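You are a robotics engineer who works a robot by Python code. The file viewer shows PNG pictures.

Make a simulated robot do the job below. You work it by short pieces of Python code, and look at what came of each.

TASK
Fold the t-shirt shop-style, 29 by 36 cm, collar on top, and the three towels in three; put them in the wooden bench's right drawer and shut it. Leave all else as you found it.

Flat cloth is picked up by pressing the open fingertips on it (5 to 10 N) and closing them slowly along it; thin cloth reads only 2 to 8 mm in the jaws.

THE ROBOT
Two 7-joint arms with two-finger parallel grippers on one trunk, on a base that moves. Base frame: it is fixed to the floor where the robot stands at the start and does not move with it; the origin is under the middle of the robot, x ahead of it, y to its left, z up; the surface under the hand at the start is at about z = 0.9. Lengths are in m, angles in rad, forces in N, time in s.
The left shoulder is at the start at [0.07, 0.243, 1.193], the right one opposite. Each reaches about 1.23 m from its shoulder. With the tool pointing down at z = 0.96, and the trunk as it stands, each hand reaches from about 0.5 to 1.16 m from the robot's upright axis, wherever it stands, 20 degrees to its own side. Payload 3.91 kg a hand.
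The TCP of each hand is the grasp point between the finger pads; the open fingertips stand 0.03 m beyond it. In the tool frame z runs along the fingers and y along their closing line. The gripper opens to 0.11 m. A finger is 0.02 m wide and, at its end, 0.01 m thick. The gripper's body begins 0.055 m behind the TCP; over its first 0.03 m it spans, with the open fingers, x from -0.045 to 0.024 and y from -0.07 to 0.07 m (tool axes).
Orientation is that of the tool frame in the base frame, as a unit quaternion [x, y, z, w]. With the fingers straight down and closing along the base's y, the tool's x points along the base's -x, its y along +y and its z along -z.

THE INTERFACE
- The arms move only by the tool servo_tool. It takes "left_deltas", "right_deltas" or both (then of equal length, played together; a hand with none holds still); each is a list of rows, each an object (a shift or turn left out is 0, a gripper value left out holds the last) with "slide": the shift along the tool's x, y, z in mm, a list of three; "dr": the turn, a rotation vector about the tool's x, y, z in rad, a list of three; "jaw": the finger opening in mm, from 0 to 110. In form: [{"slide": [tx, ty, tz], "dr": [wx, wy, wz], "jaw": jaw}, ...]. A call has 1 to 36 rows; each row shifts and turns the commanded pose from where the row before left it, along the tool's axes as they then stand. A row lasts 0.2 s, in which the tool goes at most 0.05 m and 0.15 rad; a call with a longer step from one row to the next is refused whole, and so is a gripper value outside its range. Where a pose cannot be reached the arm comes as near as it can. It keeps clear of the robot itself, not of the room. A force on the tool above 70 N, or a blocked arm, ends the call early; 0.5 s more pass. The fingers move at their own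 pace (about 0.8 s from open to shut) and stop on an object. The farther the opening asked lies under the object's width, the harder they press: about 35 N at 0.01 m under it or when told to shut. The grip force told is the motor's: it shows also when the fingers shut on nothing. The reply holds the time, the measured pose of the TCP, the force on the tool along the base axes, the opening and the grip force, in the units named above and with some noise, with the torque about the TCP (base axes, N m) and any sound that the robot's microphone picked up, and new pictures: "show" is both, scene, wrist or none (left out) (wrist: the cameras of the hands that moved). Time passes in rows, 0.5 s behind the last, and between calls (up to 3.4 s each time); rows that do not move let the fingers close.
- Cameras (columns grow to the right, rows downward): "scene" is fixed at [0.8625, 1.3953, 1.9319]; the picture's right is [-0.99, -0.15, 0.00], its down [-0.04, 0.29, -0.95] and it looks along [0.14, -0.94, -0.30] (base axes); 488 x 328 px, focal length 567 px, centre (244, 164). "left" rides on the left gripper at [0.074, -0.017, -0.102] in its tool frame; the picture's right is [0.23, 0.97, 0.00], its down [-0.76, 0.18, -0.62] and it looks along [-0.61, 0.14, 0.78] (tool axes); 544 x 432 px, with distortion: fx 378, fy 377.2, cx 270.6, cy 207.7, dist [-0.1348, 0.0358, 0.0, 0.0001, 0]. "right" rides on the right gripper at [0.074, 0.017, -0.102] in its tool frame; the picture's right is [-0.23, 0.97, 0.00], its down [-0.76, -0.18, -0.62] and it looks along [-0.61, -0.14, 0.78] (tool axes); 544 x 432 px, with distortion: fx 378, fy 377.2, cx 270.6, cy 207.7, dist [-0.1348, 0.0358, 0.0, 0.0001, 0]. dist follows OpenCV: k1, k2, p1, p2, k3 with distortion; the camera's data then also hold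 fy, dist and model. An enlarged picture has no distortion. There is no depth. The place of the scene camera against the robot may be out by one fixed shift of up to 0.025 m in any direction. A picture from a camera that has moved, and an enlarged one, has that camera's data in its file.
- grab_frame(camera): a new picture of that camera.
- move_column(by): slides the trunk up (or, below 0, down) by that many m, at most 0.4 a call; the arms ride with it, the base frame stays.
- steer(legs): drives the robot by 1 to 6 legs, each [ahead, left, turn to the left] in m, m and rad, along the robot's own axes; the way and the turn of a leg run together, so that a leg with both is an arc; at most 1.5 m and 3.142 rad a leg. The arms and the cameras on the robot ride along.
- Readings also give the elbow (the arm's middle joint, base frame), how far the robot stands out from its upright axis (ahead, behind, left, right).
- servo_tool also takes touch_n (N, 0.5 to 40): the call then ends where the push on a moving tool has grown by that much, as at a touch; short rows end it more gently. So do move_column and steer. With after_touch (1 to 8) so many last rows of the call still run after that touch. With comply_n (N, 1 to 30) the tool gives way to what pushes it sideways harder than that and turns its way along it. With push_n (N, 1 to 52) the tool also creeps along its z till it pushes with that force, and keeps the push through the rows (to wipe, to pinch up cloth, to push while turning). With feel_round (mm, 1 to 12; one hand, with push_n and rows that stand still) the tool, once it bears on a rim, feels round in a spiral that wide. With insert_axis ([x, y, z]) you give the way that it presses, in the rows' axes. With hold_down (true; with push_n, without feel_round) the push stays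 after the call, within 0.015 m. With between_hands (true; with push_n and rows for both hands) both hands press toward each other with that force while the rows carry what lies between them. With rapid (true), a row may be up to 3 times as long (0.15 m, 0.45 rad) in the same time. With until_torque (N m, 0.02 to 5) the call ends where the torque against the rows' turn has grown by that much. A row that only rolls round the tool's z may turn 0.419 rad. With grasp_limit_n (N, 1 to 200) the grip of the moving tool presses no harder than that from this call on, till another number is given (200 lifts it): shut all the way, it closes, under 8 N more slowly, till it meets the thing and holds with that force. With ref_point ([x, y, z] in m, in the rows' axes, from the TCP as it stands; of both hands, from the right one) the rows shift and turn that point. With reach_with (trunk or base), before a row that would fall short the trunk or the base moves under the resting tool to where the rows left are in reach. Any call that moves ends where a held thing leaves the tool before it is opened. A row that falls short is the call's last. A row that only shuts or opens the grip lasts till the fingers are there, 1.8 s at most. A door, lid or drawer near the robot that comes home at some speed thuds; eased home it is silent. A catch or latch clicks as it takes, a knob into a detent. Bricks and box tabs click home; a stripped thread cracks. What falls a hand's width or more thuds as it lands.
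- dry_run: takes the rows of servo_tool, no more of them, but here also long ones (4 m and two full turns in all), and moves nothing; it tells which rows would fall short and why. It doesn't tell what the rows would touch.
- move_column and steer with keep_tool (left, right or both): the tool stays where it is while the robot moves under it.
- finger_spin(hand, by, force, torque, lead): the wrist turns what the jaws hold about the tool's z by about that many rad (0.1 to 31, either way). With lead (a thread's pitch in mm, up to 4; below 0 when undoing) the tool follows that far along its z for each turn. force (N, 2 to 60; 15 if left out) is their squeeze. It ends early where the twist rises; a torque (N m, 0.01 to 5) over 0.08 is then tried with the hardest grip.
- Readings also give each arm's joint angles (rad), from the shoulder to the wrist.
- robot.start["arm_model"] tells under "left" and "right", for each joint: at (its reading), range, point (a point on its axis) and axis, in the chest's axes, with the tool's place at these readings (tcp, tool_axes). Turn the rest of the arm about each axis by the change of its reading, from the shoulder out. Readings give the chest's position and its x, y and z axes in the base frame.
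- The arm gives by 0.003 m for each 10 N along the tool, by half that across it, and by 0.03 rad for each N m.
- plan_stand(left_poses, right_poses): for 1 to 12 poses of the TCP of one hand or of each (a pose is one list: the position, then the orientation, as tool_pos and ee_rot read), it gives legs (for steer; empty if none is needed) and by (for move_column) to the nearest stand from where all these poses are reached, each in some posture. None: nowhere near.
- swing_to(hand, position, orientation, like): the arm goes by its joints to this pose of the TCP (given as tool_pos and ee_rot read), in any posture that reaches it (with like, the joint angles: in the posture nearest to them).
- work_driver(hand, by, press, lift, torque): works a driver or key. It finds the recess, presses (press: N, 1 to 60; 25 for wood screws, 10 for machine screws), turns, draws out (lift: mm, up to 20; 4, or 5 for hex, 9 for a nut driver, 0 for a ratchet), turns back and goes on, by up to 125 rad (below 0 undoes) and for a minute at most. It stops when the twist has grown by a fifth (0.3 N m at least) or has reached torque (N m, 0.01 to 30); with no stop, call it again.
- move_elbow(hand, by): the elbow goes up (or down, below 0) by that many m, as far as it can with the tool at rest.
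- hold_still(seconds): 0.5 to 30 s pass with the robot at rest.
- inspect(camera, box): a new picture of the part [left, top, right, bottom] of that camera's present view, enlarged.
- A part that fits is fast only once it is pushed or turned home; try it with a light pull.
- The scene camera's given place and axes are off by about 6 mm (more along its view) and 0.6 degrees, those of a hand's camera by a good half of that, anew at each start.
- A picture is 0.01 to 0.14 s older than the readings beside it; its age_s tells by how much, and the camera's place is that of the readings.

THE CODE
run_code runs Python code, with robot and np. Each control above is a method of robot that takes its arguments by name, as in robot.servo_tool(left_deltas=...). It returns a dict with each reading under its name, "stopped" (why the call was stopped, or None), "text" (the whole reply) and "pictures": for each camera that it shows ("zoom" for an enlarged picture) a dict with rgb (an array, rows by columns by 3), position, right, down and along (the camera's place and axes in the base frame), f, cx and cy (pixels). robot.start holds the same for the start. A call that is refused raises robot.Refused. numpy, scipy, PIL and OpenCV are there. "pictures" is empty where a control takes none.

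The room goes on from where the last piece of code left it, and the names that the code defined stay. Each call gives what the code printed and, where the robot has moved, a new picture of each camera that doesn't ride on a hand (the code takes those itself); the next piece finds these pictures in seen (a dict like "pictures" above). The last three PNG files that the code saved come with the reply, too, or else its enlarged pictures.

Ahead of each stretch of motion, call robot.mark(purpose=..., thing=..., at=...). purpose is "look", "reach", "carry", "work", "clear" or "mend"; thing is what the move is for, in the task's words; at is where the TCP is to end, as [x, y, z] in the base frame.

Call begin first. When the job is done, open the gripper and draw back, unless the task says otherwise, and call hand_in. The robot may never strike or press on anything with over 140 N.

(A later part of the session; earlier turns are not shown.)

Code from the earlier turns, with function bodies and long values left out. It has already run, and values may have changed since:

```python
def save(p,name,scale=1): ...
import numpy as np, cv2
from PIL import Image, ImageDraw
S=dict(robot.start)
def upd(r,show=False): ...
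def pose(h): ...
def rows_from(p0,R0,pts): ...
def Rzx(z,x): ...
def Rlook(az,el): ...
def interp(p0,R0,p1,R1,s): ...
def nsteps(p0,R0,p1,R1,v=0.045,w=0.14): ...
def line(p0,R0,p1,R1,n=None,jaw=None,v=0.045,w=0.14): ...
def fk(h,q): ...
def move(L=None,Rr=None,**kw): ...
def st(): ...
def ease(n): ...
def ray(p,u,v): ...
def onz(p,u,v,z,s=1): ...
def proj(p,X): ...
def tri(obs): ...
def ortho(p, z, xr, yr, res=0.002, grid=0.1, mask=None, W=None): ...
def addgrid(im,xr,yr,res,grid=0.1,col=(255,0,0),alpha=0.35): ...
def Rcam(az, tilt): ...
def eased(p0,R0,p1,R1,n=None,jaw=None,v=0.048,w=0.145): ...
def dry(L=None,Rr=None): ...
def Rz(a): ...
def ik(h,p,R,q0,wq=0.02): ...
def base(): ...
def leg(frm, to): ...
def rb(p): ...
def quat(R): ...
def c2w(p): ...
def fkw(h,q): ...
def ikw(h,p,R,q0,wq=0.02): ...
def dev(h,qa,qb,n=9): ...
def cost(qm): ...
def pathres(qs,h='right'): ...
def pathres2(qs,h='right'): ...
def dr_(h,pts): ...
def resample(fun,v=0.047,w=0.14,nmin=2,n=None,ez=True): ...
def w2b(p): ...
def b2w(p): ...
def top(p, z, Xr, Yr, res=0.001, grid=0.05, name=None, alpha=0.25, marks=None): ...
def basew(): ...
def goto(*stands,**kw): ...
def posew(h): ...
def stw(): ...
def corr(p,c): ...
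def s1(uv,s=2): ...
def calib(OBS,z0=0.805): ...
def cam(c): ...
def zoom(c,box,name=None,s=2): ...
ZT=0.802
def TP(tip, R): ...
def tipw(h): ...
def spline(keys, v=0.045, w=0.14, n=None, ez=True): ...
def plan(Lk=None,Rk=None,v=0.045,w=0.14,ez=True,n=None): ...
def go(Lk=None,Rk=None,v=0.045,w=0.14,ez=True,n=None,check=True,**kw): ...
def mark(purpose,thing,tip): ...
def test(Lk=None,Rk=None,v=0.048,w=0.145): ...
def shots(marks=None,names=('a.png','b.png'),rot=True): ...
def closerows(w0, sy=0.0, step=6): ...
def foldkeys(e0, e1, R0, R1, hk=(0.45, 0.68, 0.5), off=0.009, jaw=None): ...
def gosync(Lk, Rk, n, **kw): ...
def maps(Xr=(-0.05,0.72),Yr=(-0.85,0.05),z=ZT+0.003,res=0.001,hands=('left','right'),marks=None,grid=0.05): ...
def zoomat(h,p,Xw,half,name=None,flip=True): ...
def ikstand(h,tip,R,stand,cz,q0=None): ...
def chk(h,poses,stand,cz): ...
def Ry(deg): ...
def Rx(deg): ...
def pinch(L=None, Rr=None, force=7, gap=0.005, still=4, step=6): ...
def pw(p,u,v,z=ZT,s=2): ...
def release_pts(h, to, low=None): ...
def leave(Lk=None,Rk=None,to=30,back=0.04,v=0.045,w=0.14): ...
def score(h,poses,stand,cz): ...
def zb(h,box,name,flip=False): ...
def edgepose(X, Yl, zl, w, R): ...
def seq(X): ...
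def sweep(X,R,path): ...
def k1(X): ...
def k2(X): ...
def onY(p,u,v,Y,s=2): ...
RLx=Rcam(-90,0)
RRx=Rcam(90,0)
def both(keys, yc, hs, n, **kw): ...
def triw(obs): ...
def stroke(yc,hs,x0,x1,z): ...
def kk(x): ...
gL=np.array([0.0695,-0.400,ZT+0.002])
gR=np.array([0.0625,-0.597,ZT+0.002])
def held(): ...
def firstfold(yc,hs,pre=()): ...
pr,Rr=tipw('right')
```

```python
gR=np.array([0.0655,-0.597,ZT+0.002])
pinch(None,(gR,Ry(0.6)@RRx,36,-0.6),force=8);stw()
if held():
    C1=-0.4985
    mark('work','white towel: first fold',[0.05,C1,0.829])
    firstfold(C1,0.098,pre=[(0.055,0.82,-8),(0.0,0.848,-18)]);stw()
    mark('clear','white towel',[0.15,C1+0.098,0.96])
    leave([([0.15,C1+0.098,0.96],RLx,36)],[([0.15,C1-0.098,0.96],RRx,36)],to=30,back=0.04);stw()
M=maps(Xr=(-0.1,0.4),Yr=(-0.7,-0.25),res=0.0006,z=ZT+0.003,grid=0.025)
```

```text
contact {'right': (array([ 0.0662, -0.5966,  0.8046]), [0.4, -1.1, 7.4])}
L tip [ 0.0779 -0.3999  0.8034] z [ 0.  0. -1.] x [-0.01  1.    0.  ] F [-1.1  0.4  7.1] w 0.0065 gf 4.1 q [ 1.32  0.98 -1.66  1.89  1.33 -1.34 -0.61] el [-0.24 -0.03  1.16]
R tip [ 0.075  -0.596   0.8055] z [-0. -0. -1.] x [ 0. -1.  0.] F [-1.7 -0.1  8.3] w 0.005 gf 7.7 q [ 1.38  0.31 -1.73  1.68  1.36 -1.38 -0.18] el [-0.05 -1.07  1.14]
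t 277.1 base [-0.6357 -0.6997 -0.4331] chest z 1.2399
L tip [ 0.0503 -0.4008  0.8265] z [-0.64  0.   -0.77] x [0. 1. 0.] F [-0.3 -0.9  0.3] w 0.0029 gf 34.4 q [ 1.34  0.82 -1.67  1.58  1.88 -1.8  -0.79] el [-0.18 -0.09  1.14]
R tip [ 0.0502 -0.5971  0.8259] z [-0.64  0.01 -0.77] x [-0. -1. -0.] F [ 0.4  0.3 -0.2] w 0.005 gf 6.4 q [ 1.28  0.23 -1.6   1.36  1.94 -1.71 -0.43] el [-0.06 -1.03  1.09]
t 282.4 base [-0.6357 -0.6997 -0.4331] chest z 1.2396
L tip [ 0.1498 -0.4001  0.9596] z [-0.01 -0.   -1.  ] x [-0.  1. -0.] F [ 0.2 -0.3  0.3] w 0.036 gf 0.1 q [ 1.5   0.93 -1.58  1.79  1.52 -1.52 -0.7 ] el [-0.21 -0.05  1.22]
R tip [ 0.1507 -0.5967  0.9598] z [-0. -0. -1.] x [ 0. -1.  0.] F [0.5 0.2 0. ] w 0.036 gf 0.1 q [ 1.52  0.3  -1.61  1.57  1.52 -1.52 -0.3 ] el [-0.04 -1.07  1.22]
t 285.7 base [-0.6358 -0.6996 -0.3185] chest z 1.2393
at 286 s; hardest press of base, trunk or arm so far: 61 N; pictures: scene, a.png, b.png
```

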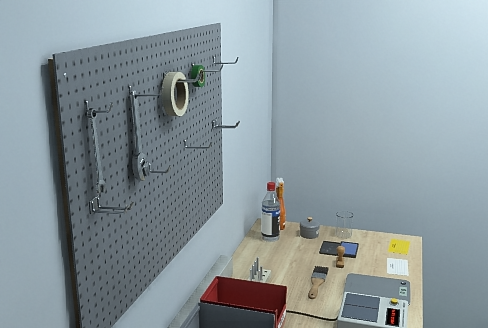

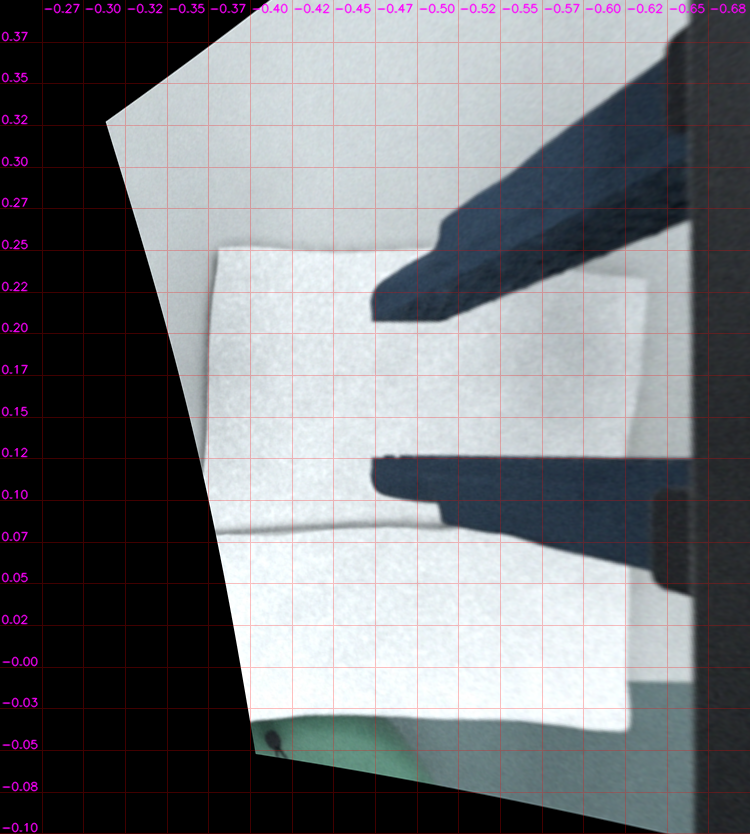

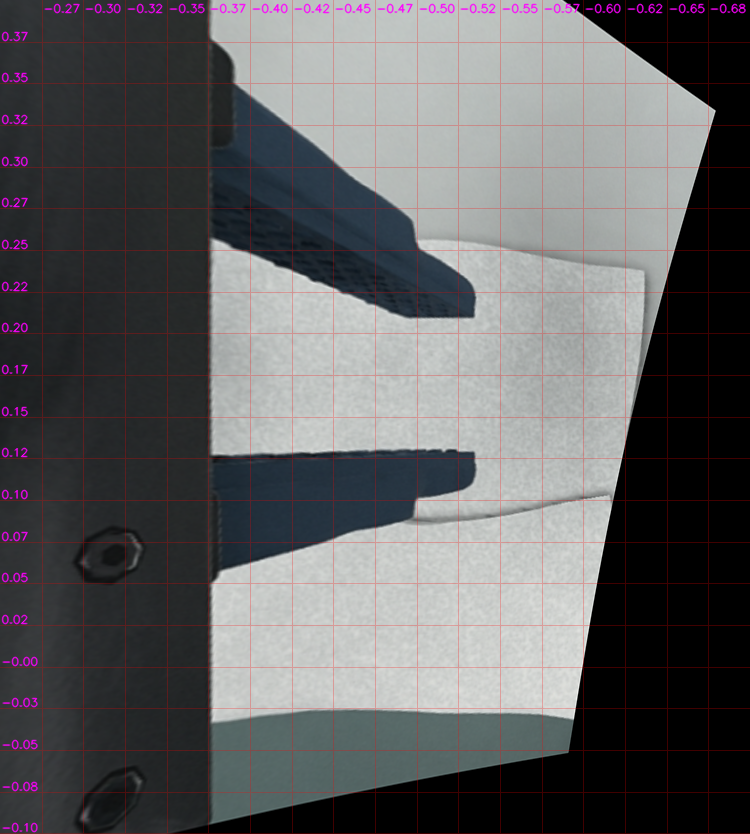

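```python
import inspect as _ins
print(stw())
```

```text
L tip [ 0.1498 -0.4001  0.9596] z [-0.01 -0.   -1.  ] x [-0.  1. -0.] F [ 0.2 -0.3  0.3] w 0.036 gf 0.1 q [ 1.5   0.93 -1.58  1.79  1.52 -1.52 -0.7 ] el [-0.21 -0.05  1.22]
R tip [ 0.1507 -0.5967  0.9598] z [-0. -0. -1.] x [ 0. -1.  0.] F [0.5 0.2 0. ] w 0.036 gf 0.1 q [ 1.52  0.3  -1.61  1.57  1.52 -1.52 -0.3 ] el [-0.04 -1.07  1.22]
t 285.7 base [-0.6358 -0.6996 -0.3185] chest z 1.2393
None
at 286 s; hardest press of base, trunk or arm so far: 61 N; pictures: none, as the robot has not moved
```

```python
H=shots()
M=maps(Xr=(-0.1,0.45),Yr=(-0.85,-0.25),res=0.0007)
Image.fromarray(np.hstack([np.array(Image.open('a.png')),np.array(Image.open('b.png'))])).save('c.png')
H=shots()
```

```text
at 286 s; hardest press of base, trunk or arm so far: 61 N; pictures: c.png, a.png, b.png
```

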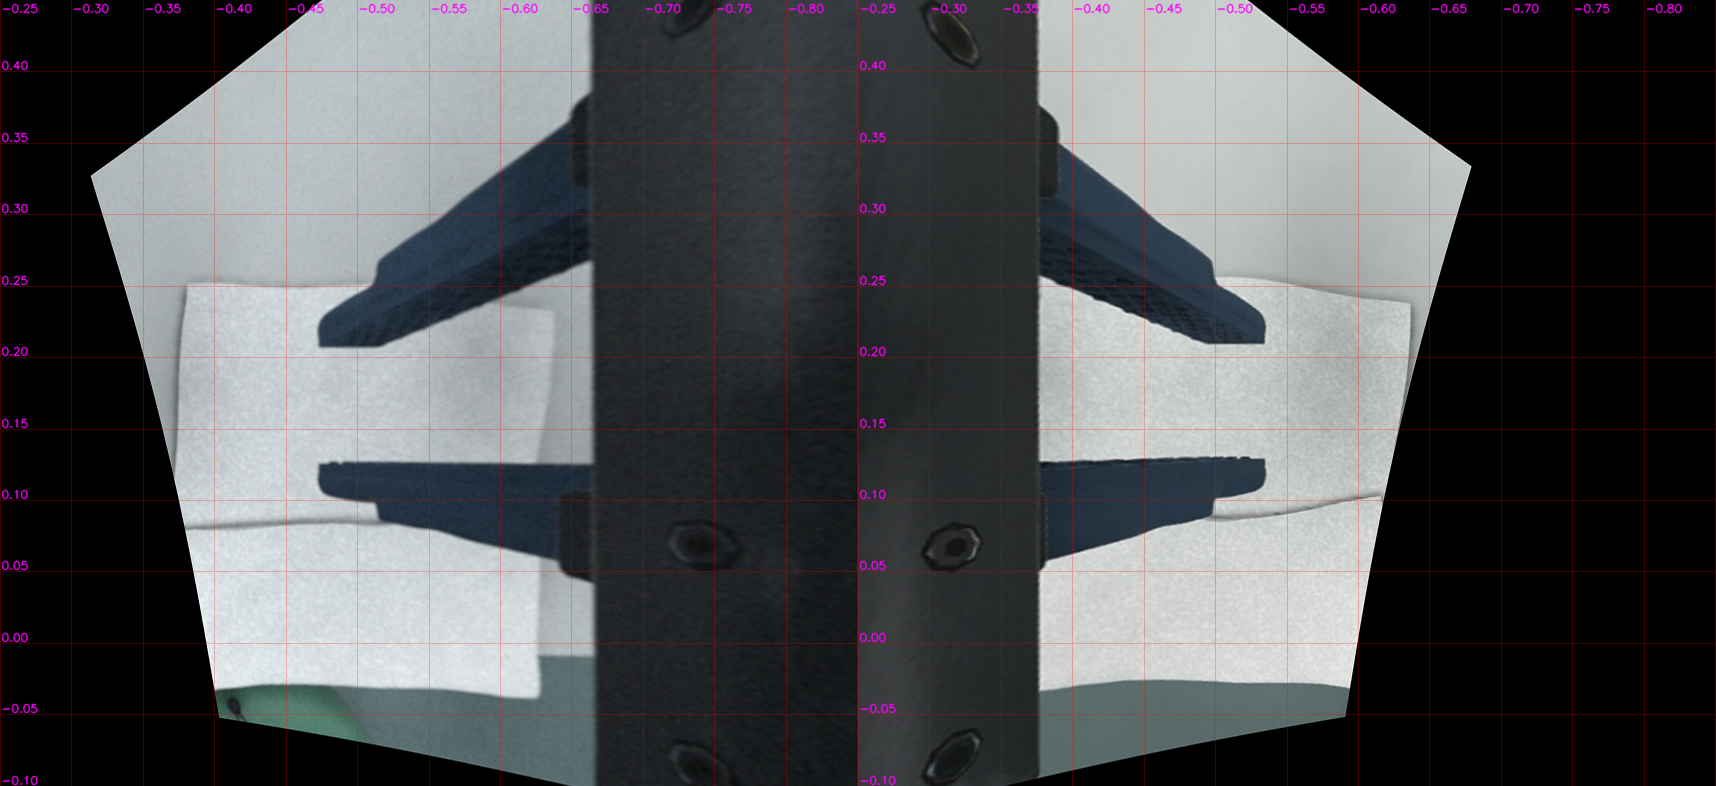

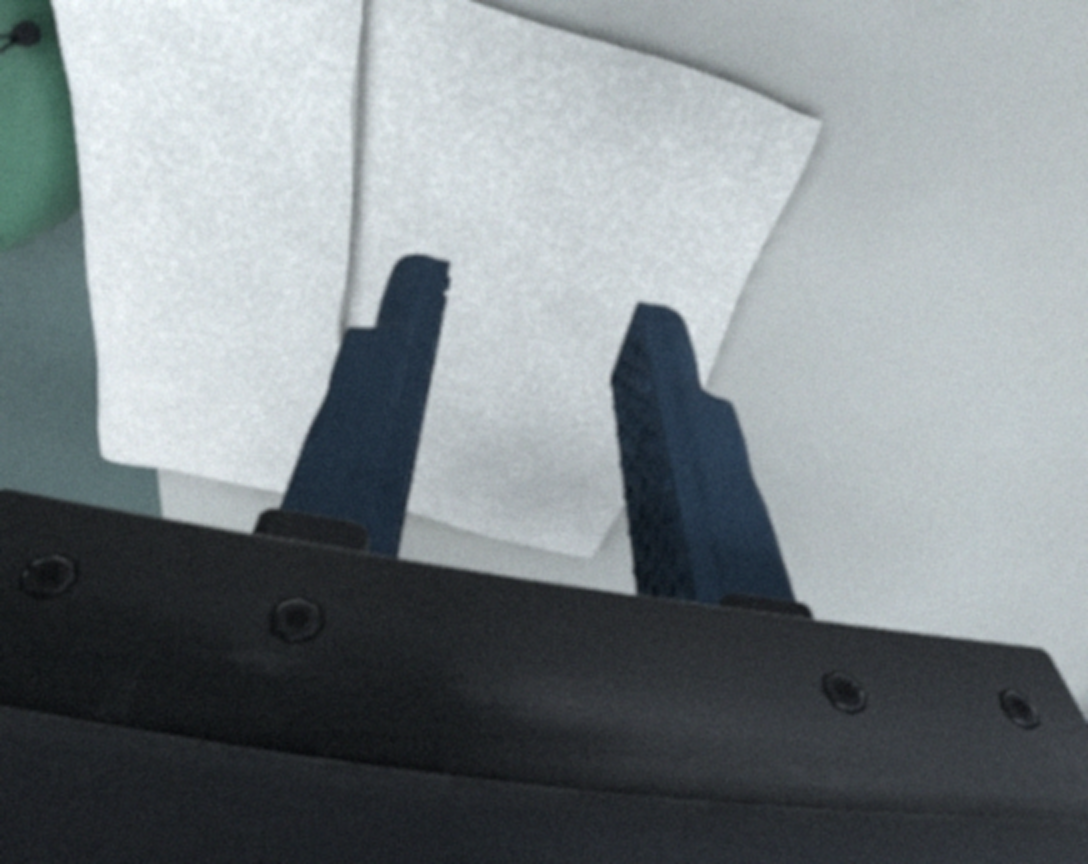

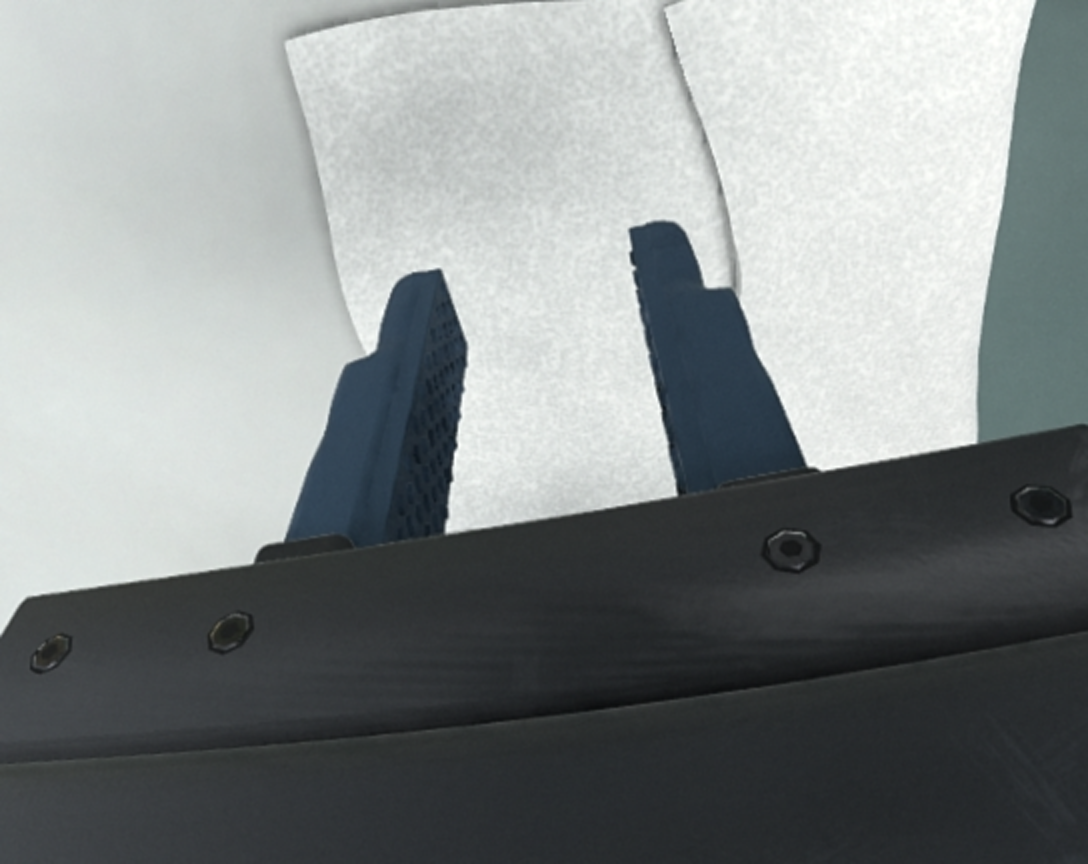

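```python
for u,v in[(820,123),(790,190),(760,255),(715,365),(595,555)]: print('L',pw(H['left'],u,v,ZT+0.003).round(4))
for u,v in[(286,41),(305,130),(322,215),(337,295),(360,348)]: print('R',pw(H['right'],u,v,ZT+0.003).round(4))
```

```text
L [ 0.2512 -0.3817  0.805 ]
L [ 0.2509 -0.4096  0.805 ]
L [ 0.2503 -0.4392  0.805 ]
L [ 0.2521 -0.4962  0.805 ]
L [ 0.2342 -0.6347  0.805 ]
R [ 0.2369 -0.6361  0.805 ]
R [ 0.2427 -0.6036  0.805 ]
R [ 0.2496 -0.5691  0.805 ]
R [ 0.2576 -0.5325  0.805 ]
R [ 0.2578 -0.504   0.805 ]
at 286 s; hardest press of base, trunk or arm so far: 61 N; pictures: none, as the robot has not moved
```

```python
pl=np.array([0.251-0.006-0.018,-0.409,ZT+0.003]);pr=np.array([0.242-0.006-0.018,-0.607,ZT+0.003])
mark('reach','white towel',pl)
RRa=Rz(np.radians(-8))@RRx
go([(pl+[-0.01,0,0.06],RLx,36),(pl+[0,0,0.018],RLx,36)],[(pr+[-0.01,0,0.06],RRa,36),(pr+[0,0,0.018],RRa,36)])
H=shots(marks=[pl,pr,pl+[0.018,0,0],pr+[0.018,0,0]]);stw()
```

```text
L tip [ 0.2288 -0.408   0.8227] z [ 0.  0. -1.] x [-0.  1.  0.] F [-0.2 -0.3  0.3] w 0.036 gf 0.1 q [ 1.38  0.78 -1.63  1.52  1.43 -1.36 -0.81] el [-0.16 -0.1   1.16]
R tip [ 0.2179 -0.6065  0.8225] z [ 0. -0. -1.] x [-0.14 -0.99 -0.  ] F [0.6 0.2 0. ] w 0.036 gf 0.0 q [ 1.4   0.23 -1.67  1.34  1.43 -1.39 -0.31] el [-0.04 -1.03  1.15]
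t 287.8 base [-0.6357 -0.6997 -0.4331] chest z 1.2391
at 288 s; hardest press of base, trunk or arm so far: 61 N; pictures: scene, a.png, b.png
```

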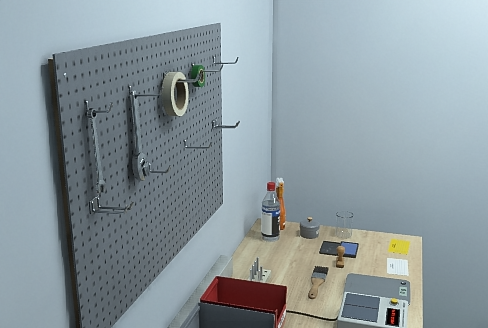

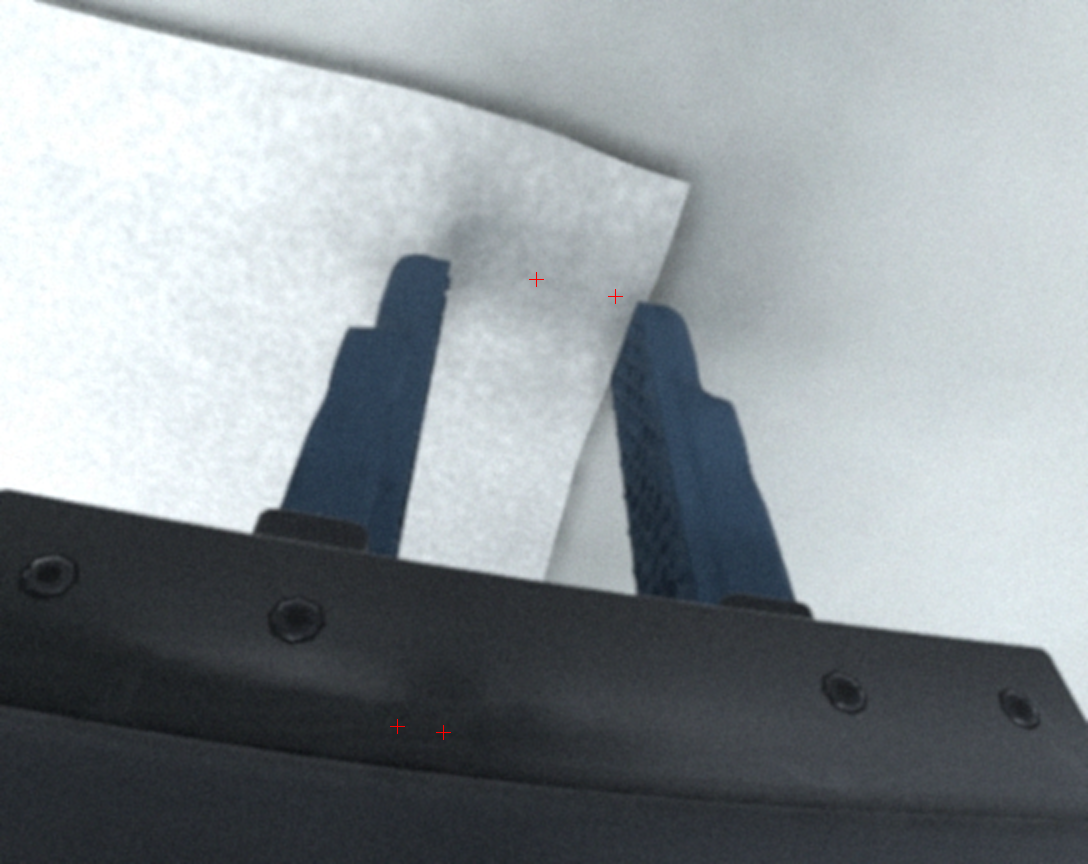

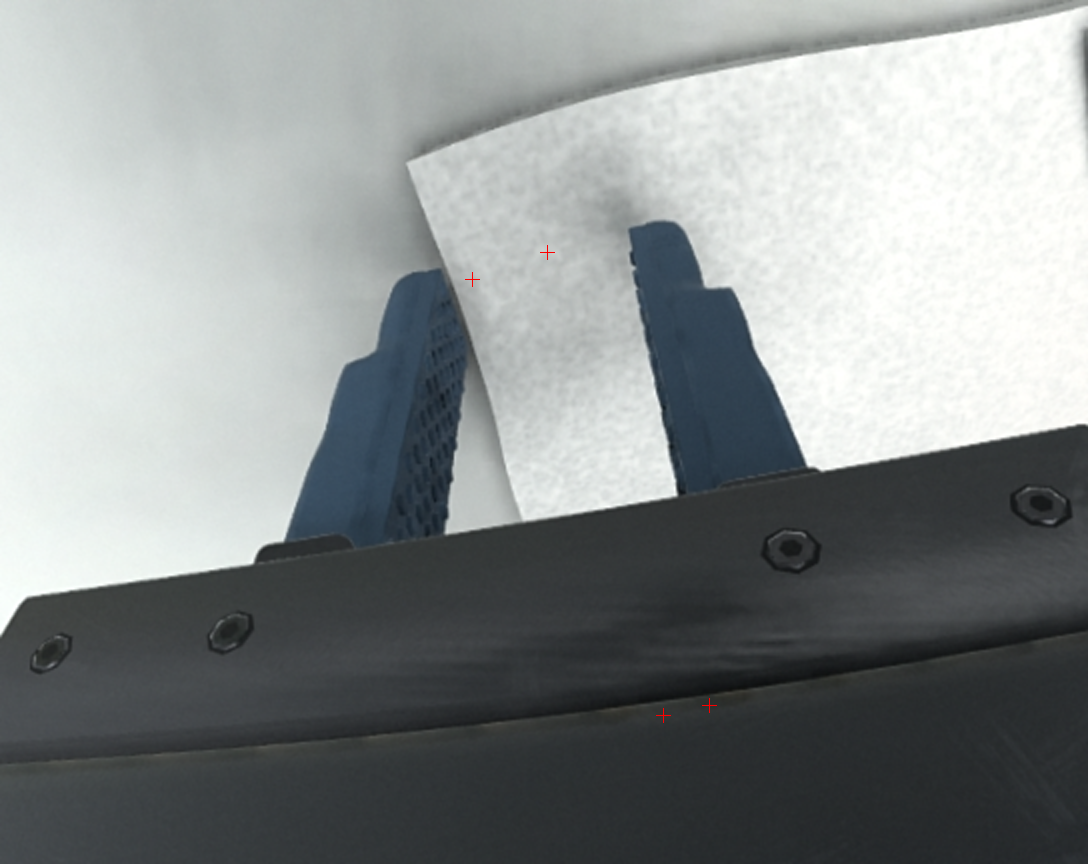

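```python
print(pw(H['left'],650,295,ZT+0.003),pw(H['right'],452,285,ZT+0.003))
r=pinch((pl+[0.0005,0,0],RLx,36,-0.7),(pr+[-0.0005,0,0],RRa,36,0.7),force=8)
stw();H=shots()
```

```text
[ 0.2523 -0.4068  0.805 ] [ 0.2408 -0.6073  0.805 ]
contact {'left': (array([ 0.227 , -0.4097,  0.8036]), [0.5, 0.2, 6.9]), 'right': (array([ 0.2173, -0.6071,  0.8046]), [-1.9, -0.4, 8.3])}
L tip [ 0.2164 -0.4101  0.8037] z [ 0.  0. -1.] x [-0.  1.  0.] F [ 2.1 -0.2  7.7] w 0.005 gf 9.2 q [ 1.35  0.79 -1.63  1.54  1.4  -1.34 -0.8 ] el [-0.17 -0.1   1.15]
R tip [ 0.207  -0.6054  0.8055] z [-0.  0. -1.] x [-0.14 -0.99 -0.  ] F [2.7 0.8 8.5] w 0.0054 gf 6.1 q [ 1.38  0.24 -1.67  1.35  1.41 -1.38 -0.3 ] el [-0.05 -1.04  1.13]
t 291.3 base [-0.6356 -0.6997 -0.3185] chest z 1.2394
at 291 s; hardest press of base, trunk or arm so far: 61 N; pictures: scene, a.png, b.png
```

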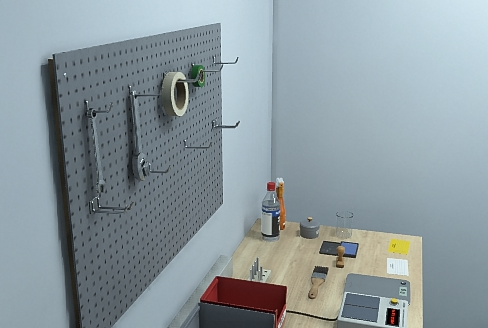

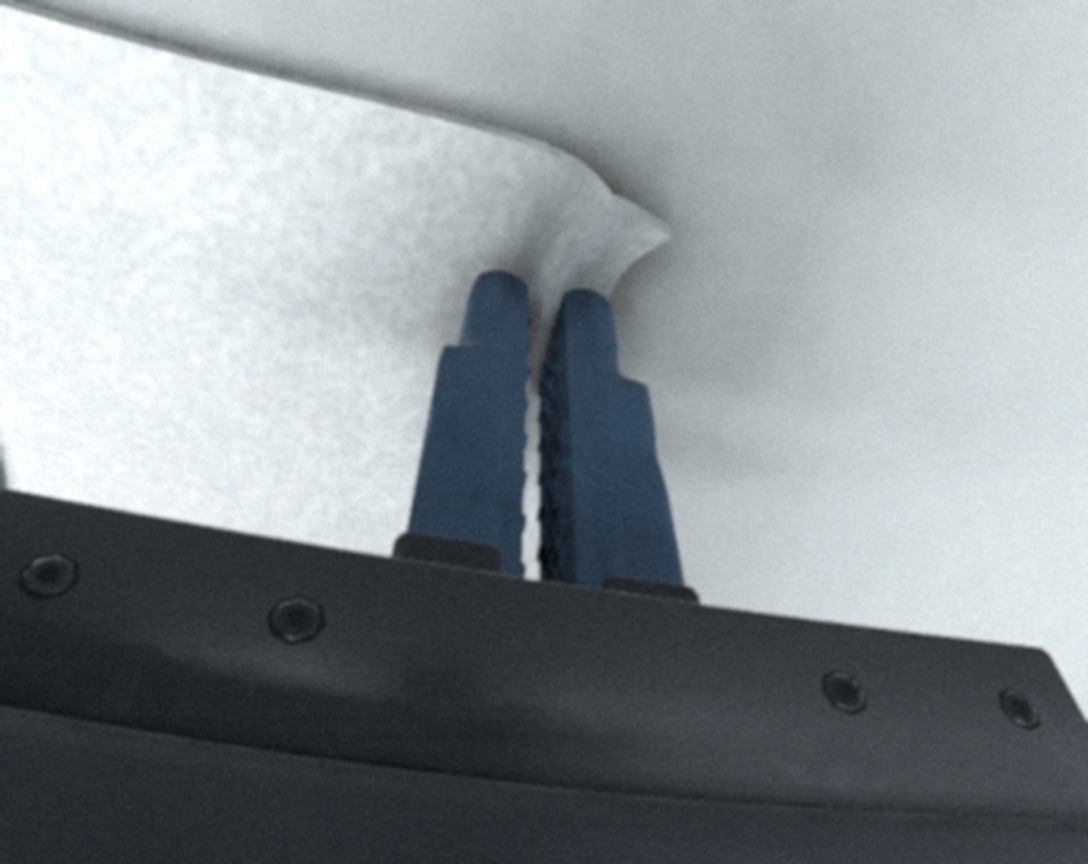

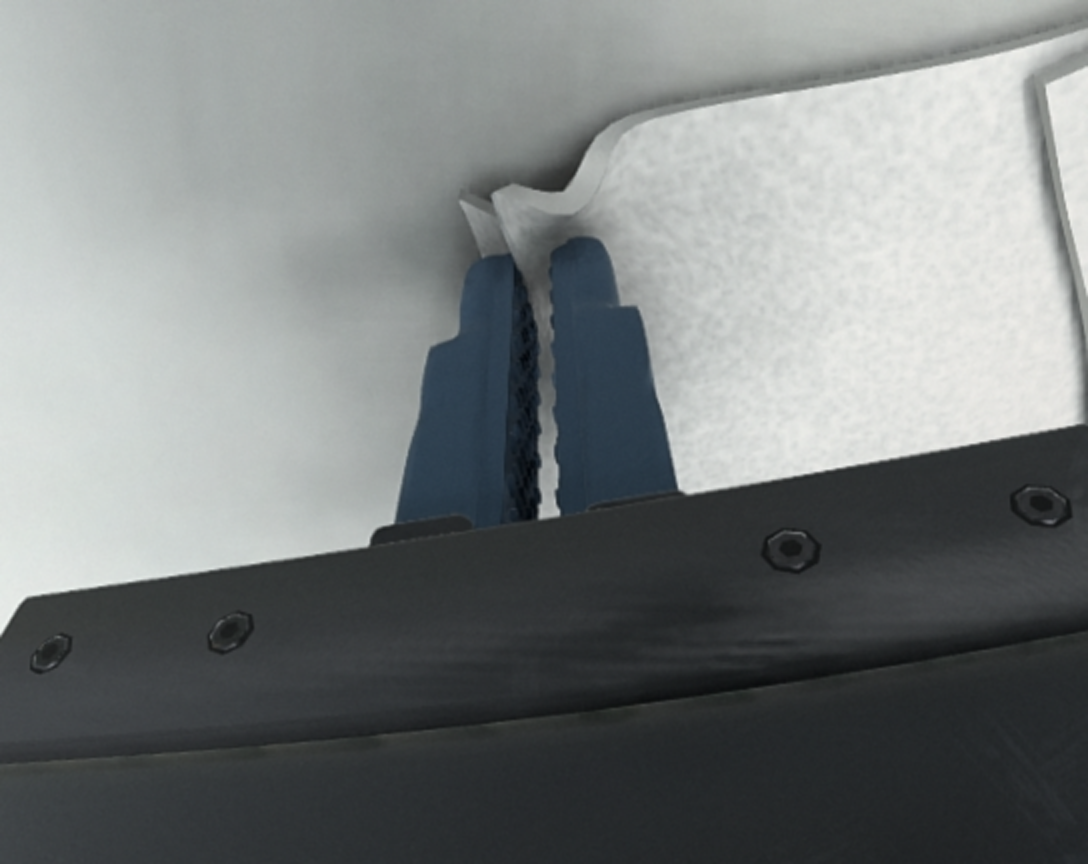

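```python
e0l,Rl=tipw('left');e0r,Rr_=tipw('right')
e1l=np.array([0.005,-0.401,0.829]);e1r=np.array([0.002,-0.597,0.829])
Lk=foldkeys(e0l,e1l,Rl,Ry(-42)@RLx,hk=(0.52,0.76,0.6),off=0)
Rk=foldkeys(e0r,e1r,Rr_,Ry(-42)@RRx,hk=(0.52,0.76,0.6),off=0)
mark('work','white towel',e1l)
gosync(Lk,Rk,20)
stw();H=shots()
```

```text
L tip [ 0.004  -0.3995  0.8259] z [ 0.67 -0.   -0.75] x [0.01 1.   0.  ] F [ 0.4 -1.7  0. ] w 0.005 gf 8.3 q [ 1.14  1.2  -1.69  2.32  0.33 -1.13 -0.1 ] el [-0.36  0.03  1.14]
R tip [ 0.0008 -0.5976  0.8262] z [ 0.67  0.   -0.74] x [ 0. -1. -0.] F [0.5 1.6 0.5] w 0.005 gf 3.8 q [ 1.42  0.29 -1.95  2.08  0.52 -1.55  0.41] el [-0.05 -1.07  1.15]
t 295.6 base [-0.6357 -0.6997 -0.4331] chest z 1.2401
at 296 s; hardest press of base, trunk or arm so far: 61 N; pictures: scene, a.png, b.png
```

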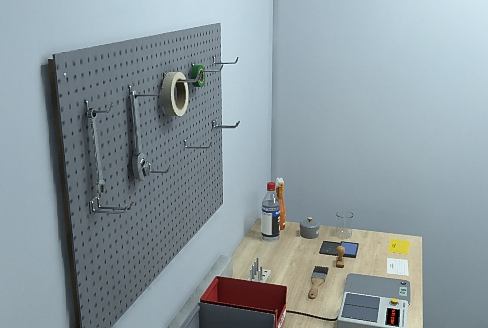

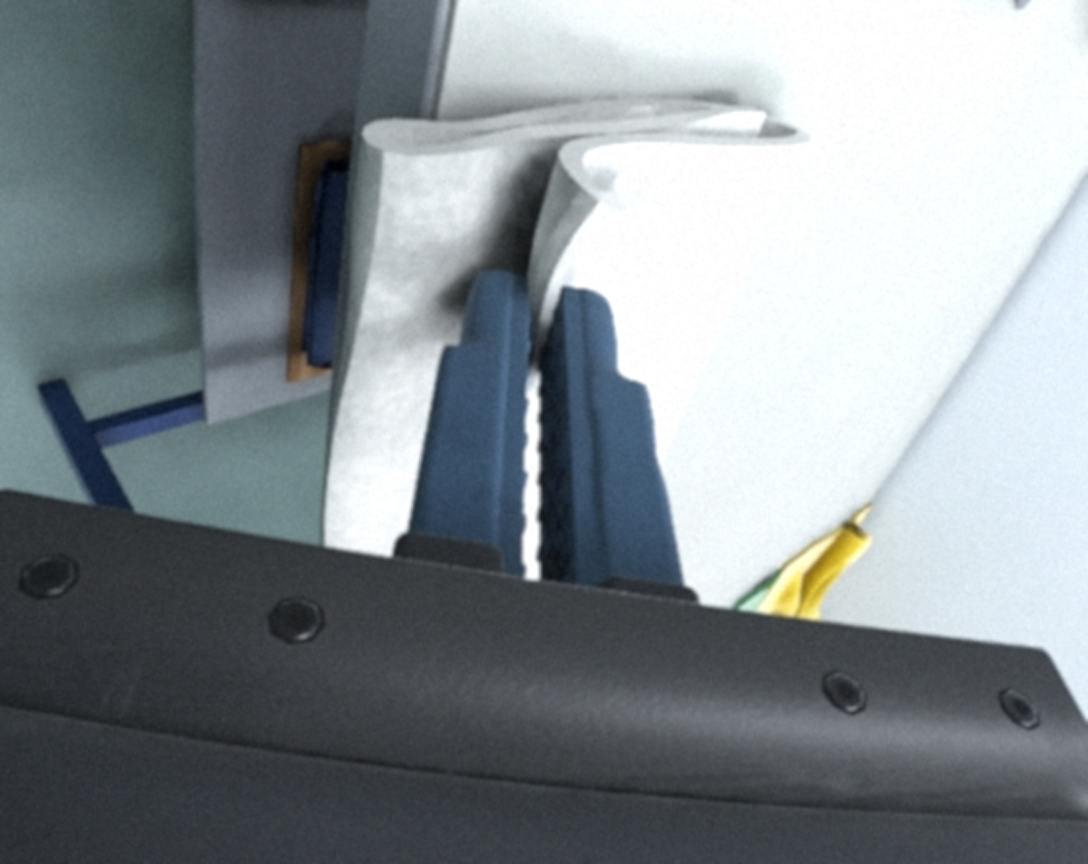

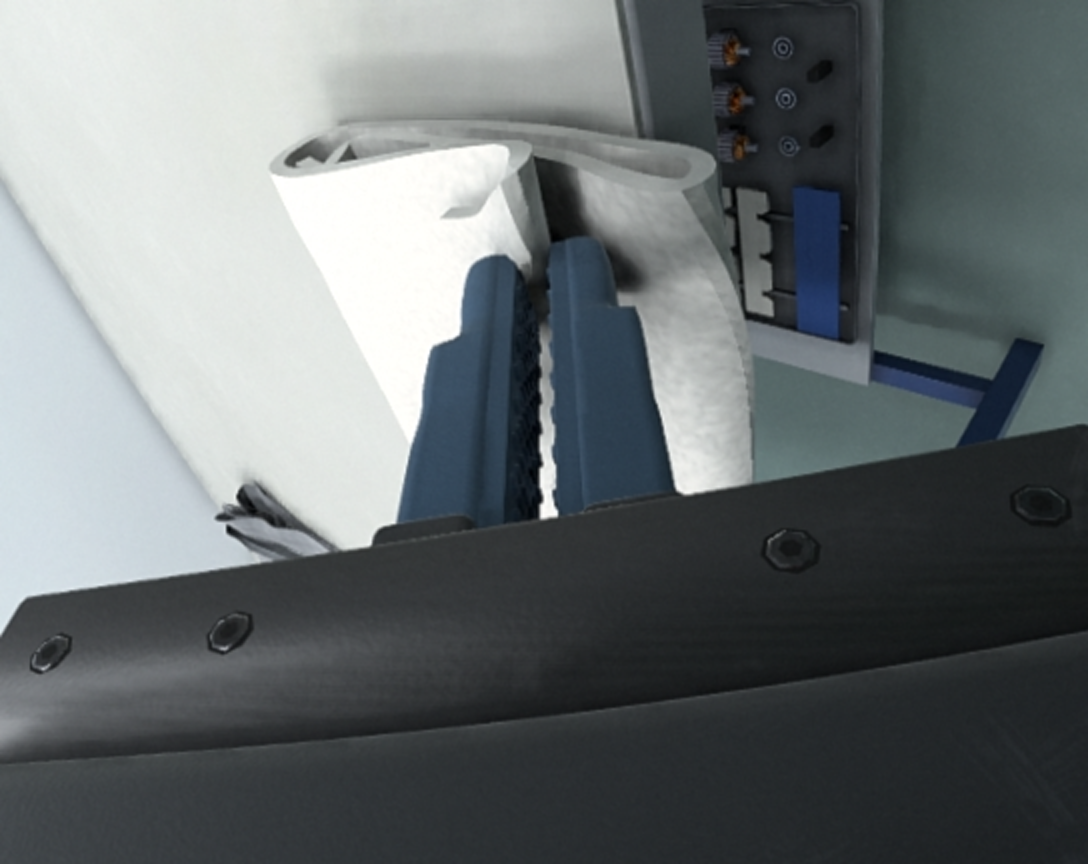

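```python
for nm,(u,v) in dict(f1=(362,130),f2=(806,136),inner=(765,118),bend=(560,160),corner=(618,203),edge=(440,112)).items(): print('L',nm,onY(H['left'],u,v,-0.372))
for nm,(u,v) in dict(f1=(715,165),f2=(272,170),inner=(325,165),bend=(530,150),corner=(445,215),edge=(640,130)).items(): print('R',nm,onY(H['right'],u,v,-0.628))
```

```text
L f1 [-0.0215 -0.372   0.7948]
L f2 [ 0.112  -0.372   0.8115]
L inner [ 0.1095 -0.372   0.7984]
L bend [ 0.0105 -0.372   0.8146]
L corner [ 0.0078 -0.372   0.833 ]
L edge [ 0.0007 -0.372   0.7882]
R f1 [-0.0397 -0.628   0.8252]
R f2 [ 0.0589 -0.628   0.8437]
R inner [ 0.0437 -0.628   0.8392]
R bend [-0.0032 -0.628   0.8259]
R corner [-0.0072 -0.628   0.8501]
R edge [-0.0189 -0.628   0.8148]
at 296 s; hardest press of base, trunk or arm so far: 61 N; pictures: none, as the robot has not moved
```

```python
for nm,(u,v,z) in dict(f1=(362,130,0.80),f2=(806,136,0.811),inner=(765,118,0.808),bend=(560,160,0.82),bot=(600,100,0.802),edge=(440,112,0.801)).items(): print('L',nm,pw(H['left'],u,v,z))
for nm,(u,v,z) in dict(f1=(715,165,0.805),f2=(272,170,0.815),f2b=(405,440,0.815),inner=(325,165,0.812),bend=(530,150,0.822),bot=(400,120,0.802),edge=(640,130,0.801)).items(): print('R',nm,pw(H['right'],u,v,z))
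for Y in(-0.63,-0.64,-0.65): print(Y,onY(H['right'],272,170,Y),onY(H['right'],715,165,Y),onY(H['right'],340,122,Y))
```

```text
L f1 [-0.0248 -0.3698  0.8   ]
L f2 [ 0.1132 -0.3723  0.811 ]
L inner [ 0.0921 -0.3679  0.808 ]
L bend [ 0.0045 -0.3693  0.82  ]
L bot [ 0.0319 -0.3651  0.802 ]
L edge [-0.0093 -0.3669  0.801 ]
R f1 [-0.0264 -0.6182  0.805 ]
R f2 [ 0.123  -0.6104  0.815 ]
R f2b [ 0.1144 -0.5023  0.815 ]
R inner [ 0.0953 -0.6123  0.812 ]
R bend [ 0.001  -0.6261  0.822 ]
R bot [ 0.0672 -0.622   0.802 ]
R edge [-0.0078 -0.622   0.801 ]
-0.63 [ 0.0516 -0.63    0.847 ] [-0.0425 -0.63    0.8293] [ 0.0607 -0.63    0.8224]
-0.64 [ 0.0152 -0.64    0.8633] [-0.0561 -0.64    0.8499] [ 0.0221 -0.64    0.8447]
-0.65 [-0.0213 -0.65    0.8797] [-0.0697 -0.65    0.8706] [-0.0166 -0.65    0.867 ]
at 296 s; hardest press of base, trunk or arm so far: 61 N; pictures: none, as the robot has not moved
```

```python
mark('clear','white towel',[-0.02,-0.42,0.95])
leave([([-0.04,-0.405,0.90],Ry(-30)@RLx,36),([-0.0,-0.42,0.965],Ry(-8)@RLx,36)],[([-0.04,-0.605,0.90],Ry(-30)@RRx,36),([0.0,-0.64,0.965],Ry(-8)@RRx,36)])
stw();H=shots()
```

```text
L tip [ 0.0004 -0.4194  0.964 ] z [ 0.15 -0.   -0.99] x [-0.  1. -0.] F [ 0.1 -0.5 -0.5] w 0.036 gf 0.1 q [ 1.44  1.11 -1.54  2.23  1.33 -1.47 -0.44] el [-0.29  0.01  1.21]
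R tip [ 0.0009 -0.6387  0.9643] z [ 0.14 -0.   -0.99] x [ 0. -1.  0.] F [ 0.5  0.2 -0.4] w 0.036 gf 0.0 q [ 1.52  0.44 -1.62  2.04  1.35 -1.53  0.03] el [-0.06 -1.14  1.22]
t 298.8 base [-0.6356 -0.6997 -0.4331] chest z 1.2418
at 299 s; hardest press of base, trunk or arm so far: 61 N; pictures: scene, a.png, b.png
```

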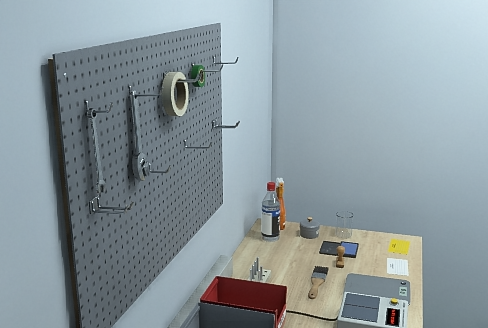

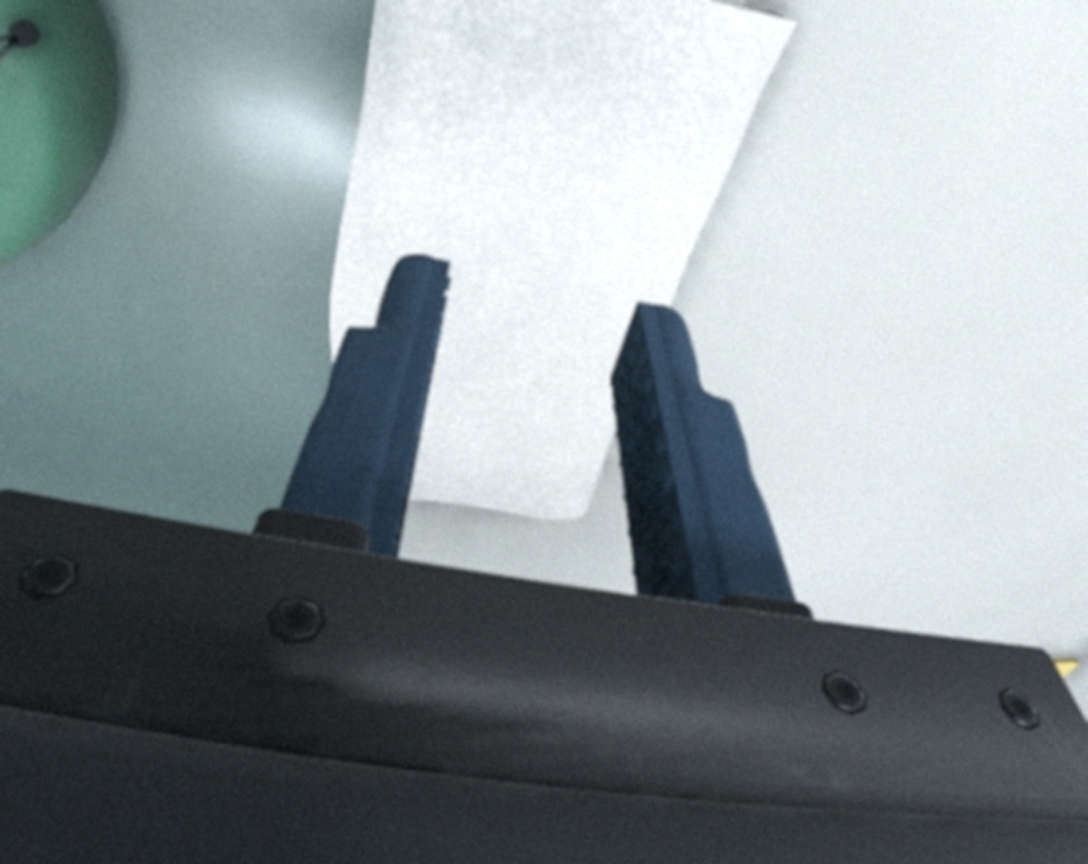

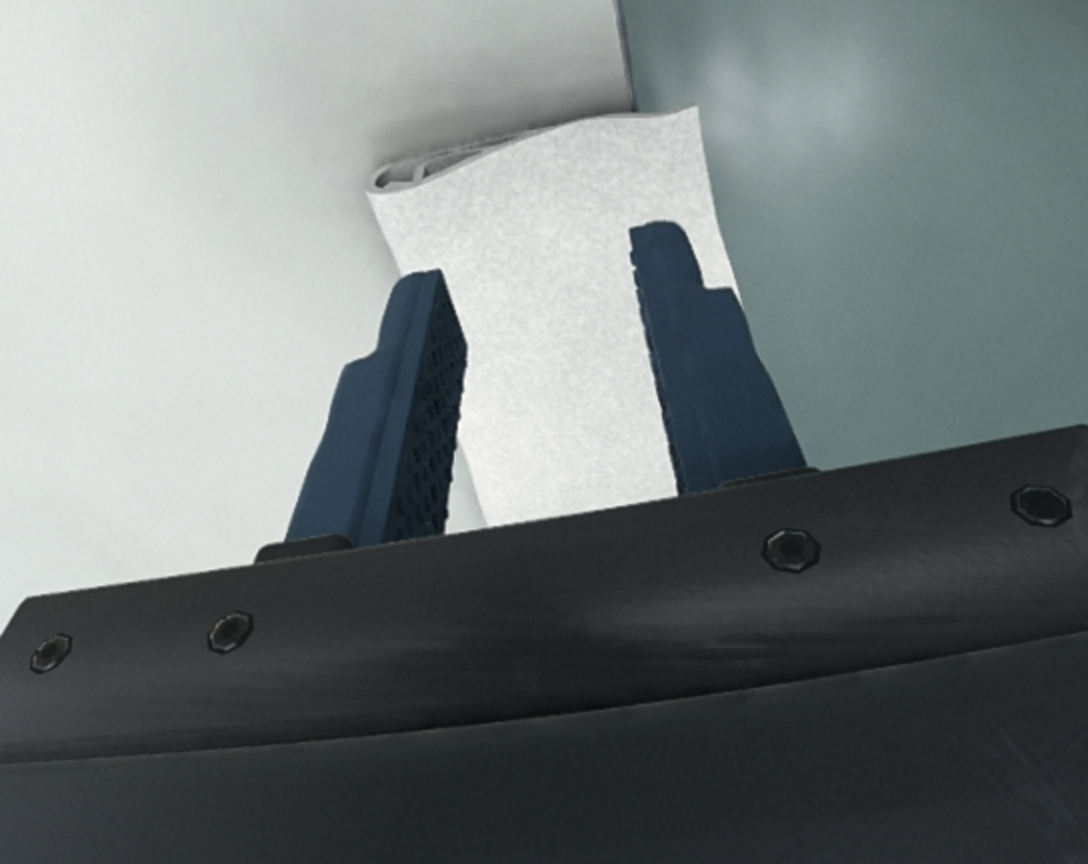

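```python
M=maps(Xr=(-0.15,0.3),Yr=(-0.8,-0.3),z=0.812,res=0.0007)
Image.fromarray(np.hstack([np.array(Image.open('a.png')),np.array(Image.open('b.png'))])).save('c.png')
z=zb('right',[160,30,380,130],'a.png')
import os;os.remove('b.png')
```

```text
at 299 s; hardest press of base, trunk or arm so far: 61 N; pictures: c.png, a.png
```

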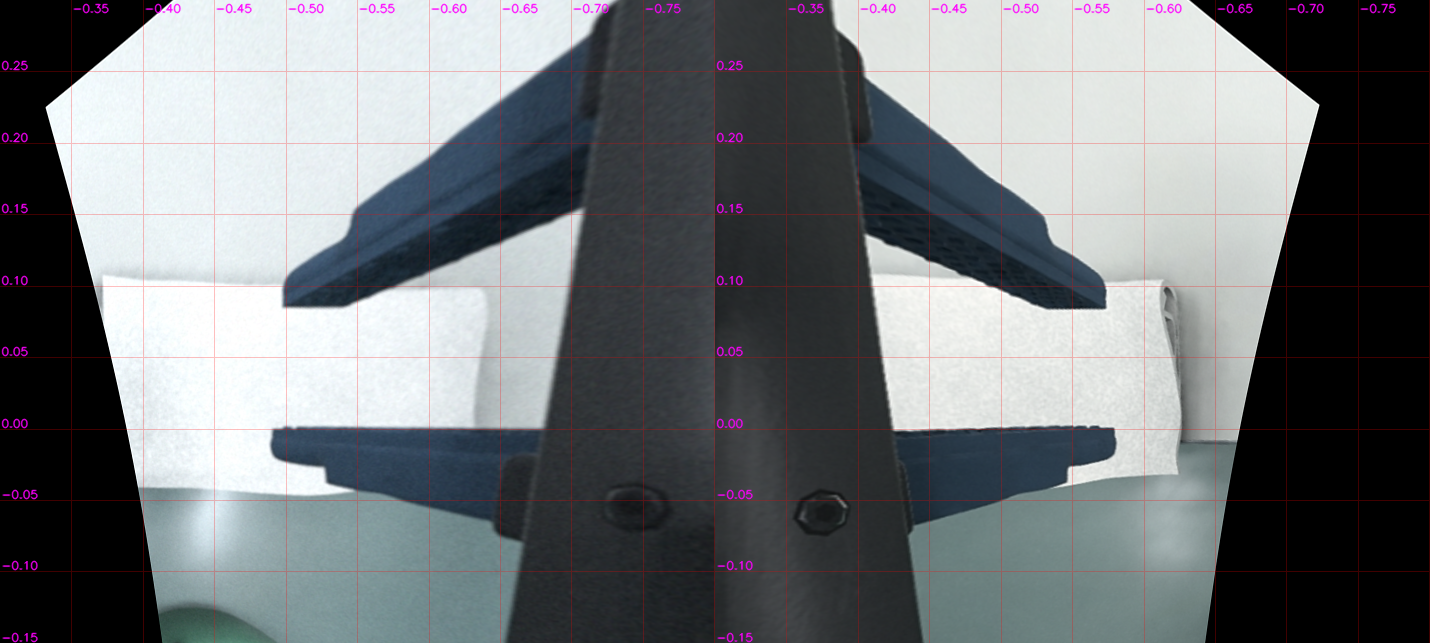

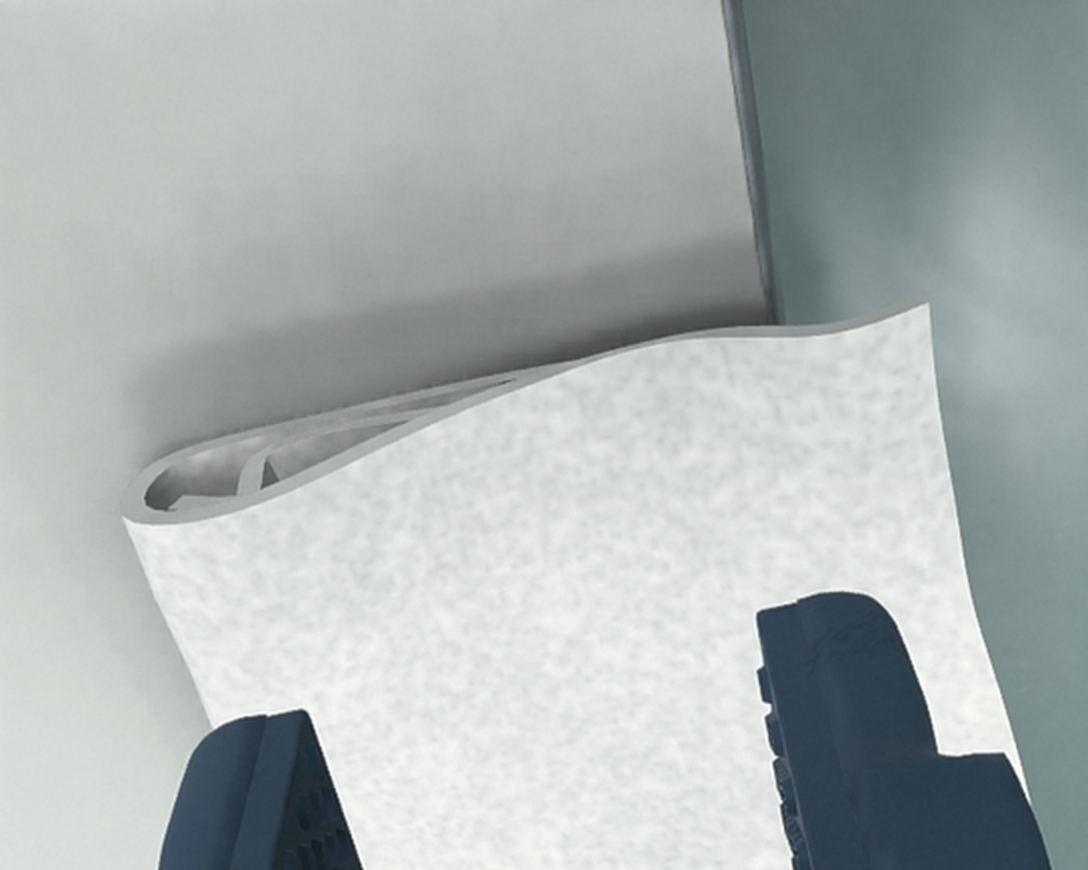

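```python
mark('reach','green towel',[0.25,-0.83,0.805])
gosync([([0.15,-0.68,0.96],RLx,36),([0.245,-0.83,0.90],RLx,36)],[([0.15,-0.89,0.96],RRx,36),([0.255,-1.022,0.90],RRx,36)],16)
stw();M=maps(Xr=(0.1,0.55),Yr=(-1.15,-0.7),z=ZT+0.003,res=0.0006)
Image.fromarray(np.hstack([np.array(Image.open('a.png')),np.array(Image.open('b.png'))])).save('c.png');H=shots()
```

```text
L tip [ 0.2438 -0.8304  0.8985] z [-0.    0.01 -1.  ] x [-0.    1.    0.01] F [ 0.  -0.2  0.1] w 0.036 gf 0.1 q [ 1.44  0.17 -1.57  1.25  1.44 -1.51 -0.48] el [-0.03 -0.4   1.17]
R tip [ 0.2537 -1.0228  0.901 ] z [-0. -0. -1.] x [-0. -1.  0.] F [0.5 0.2 0. ] w 0.036 gf 0.1 q [ 1.48  0.79 -1.62  1.48  1.51 -1.44 -0.88] el [-0.17 -1.3   1.2 ]
t 303.2 base [-0.6357 -0.6997 -0.4331] chest z 1.2383
at 303 s; hardest press of base, trunk or arm so far: 61 N; pictures: scene, c.png, a.png, b.png
```

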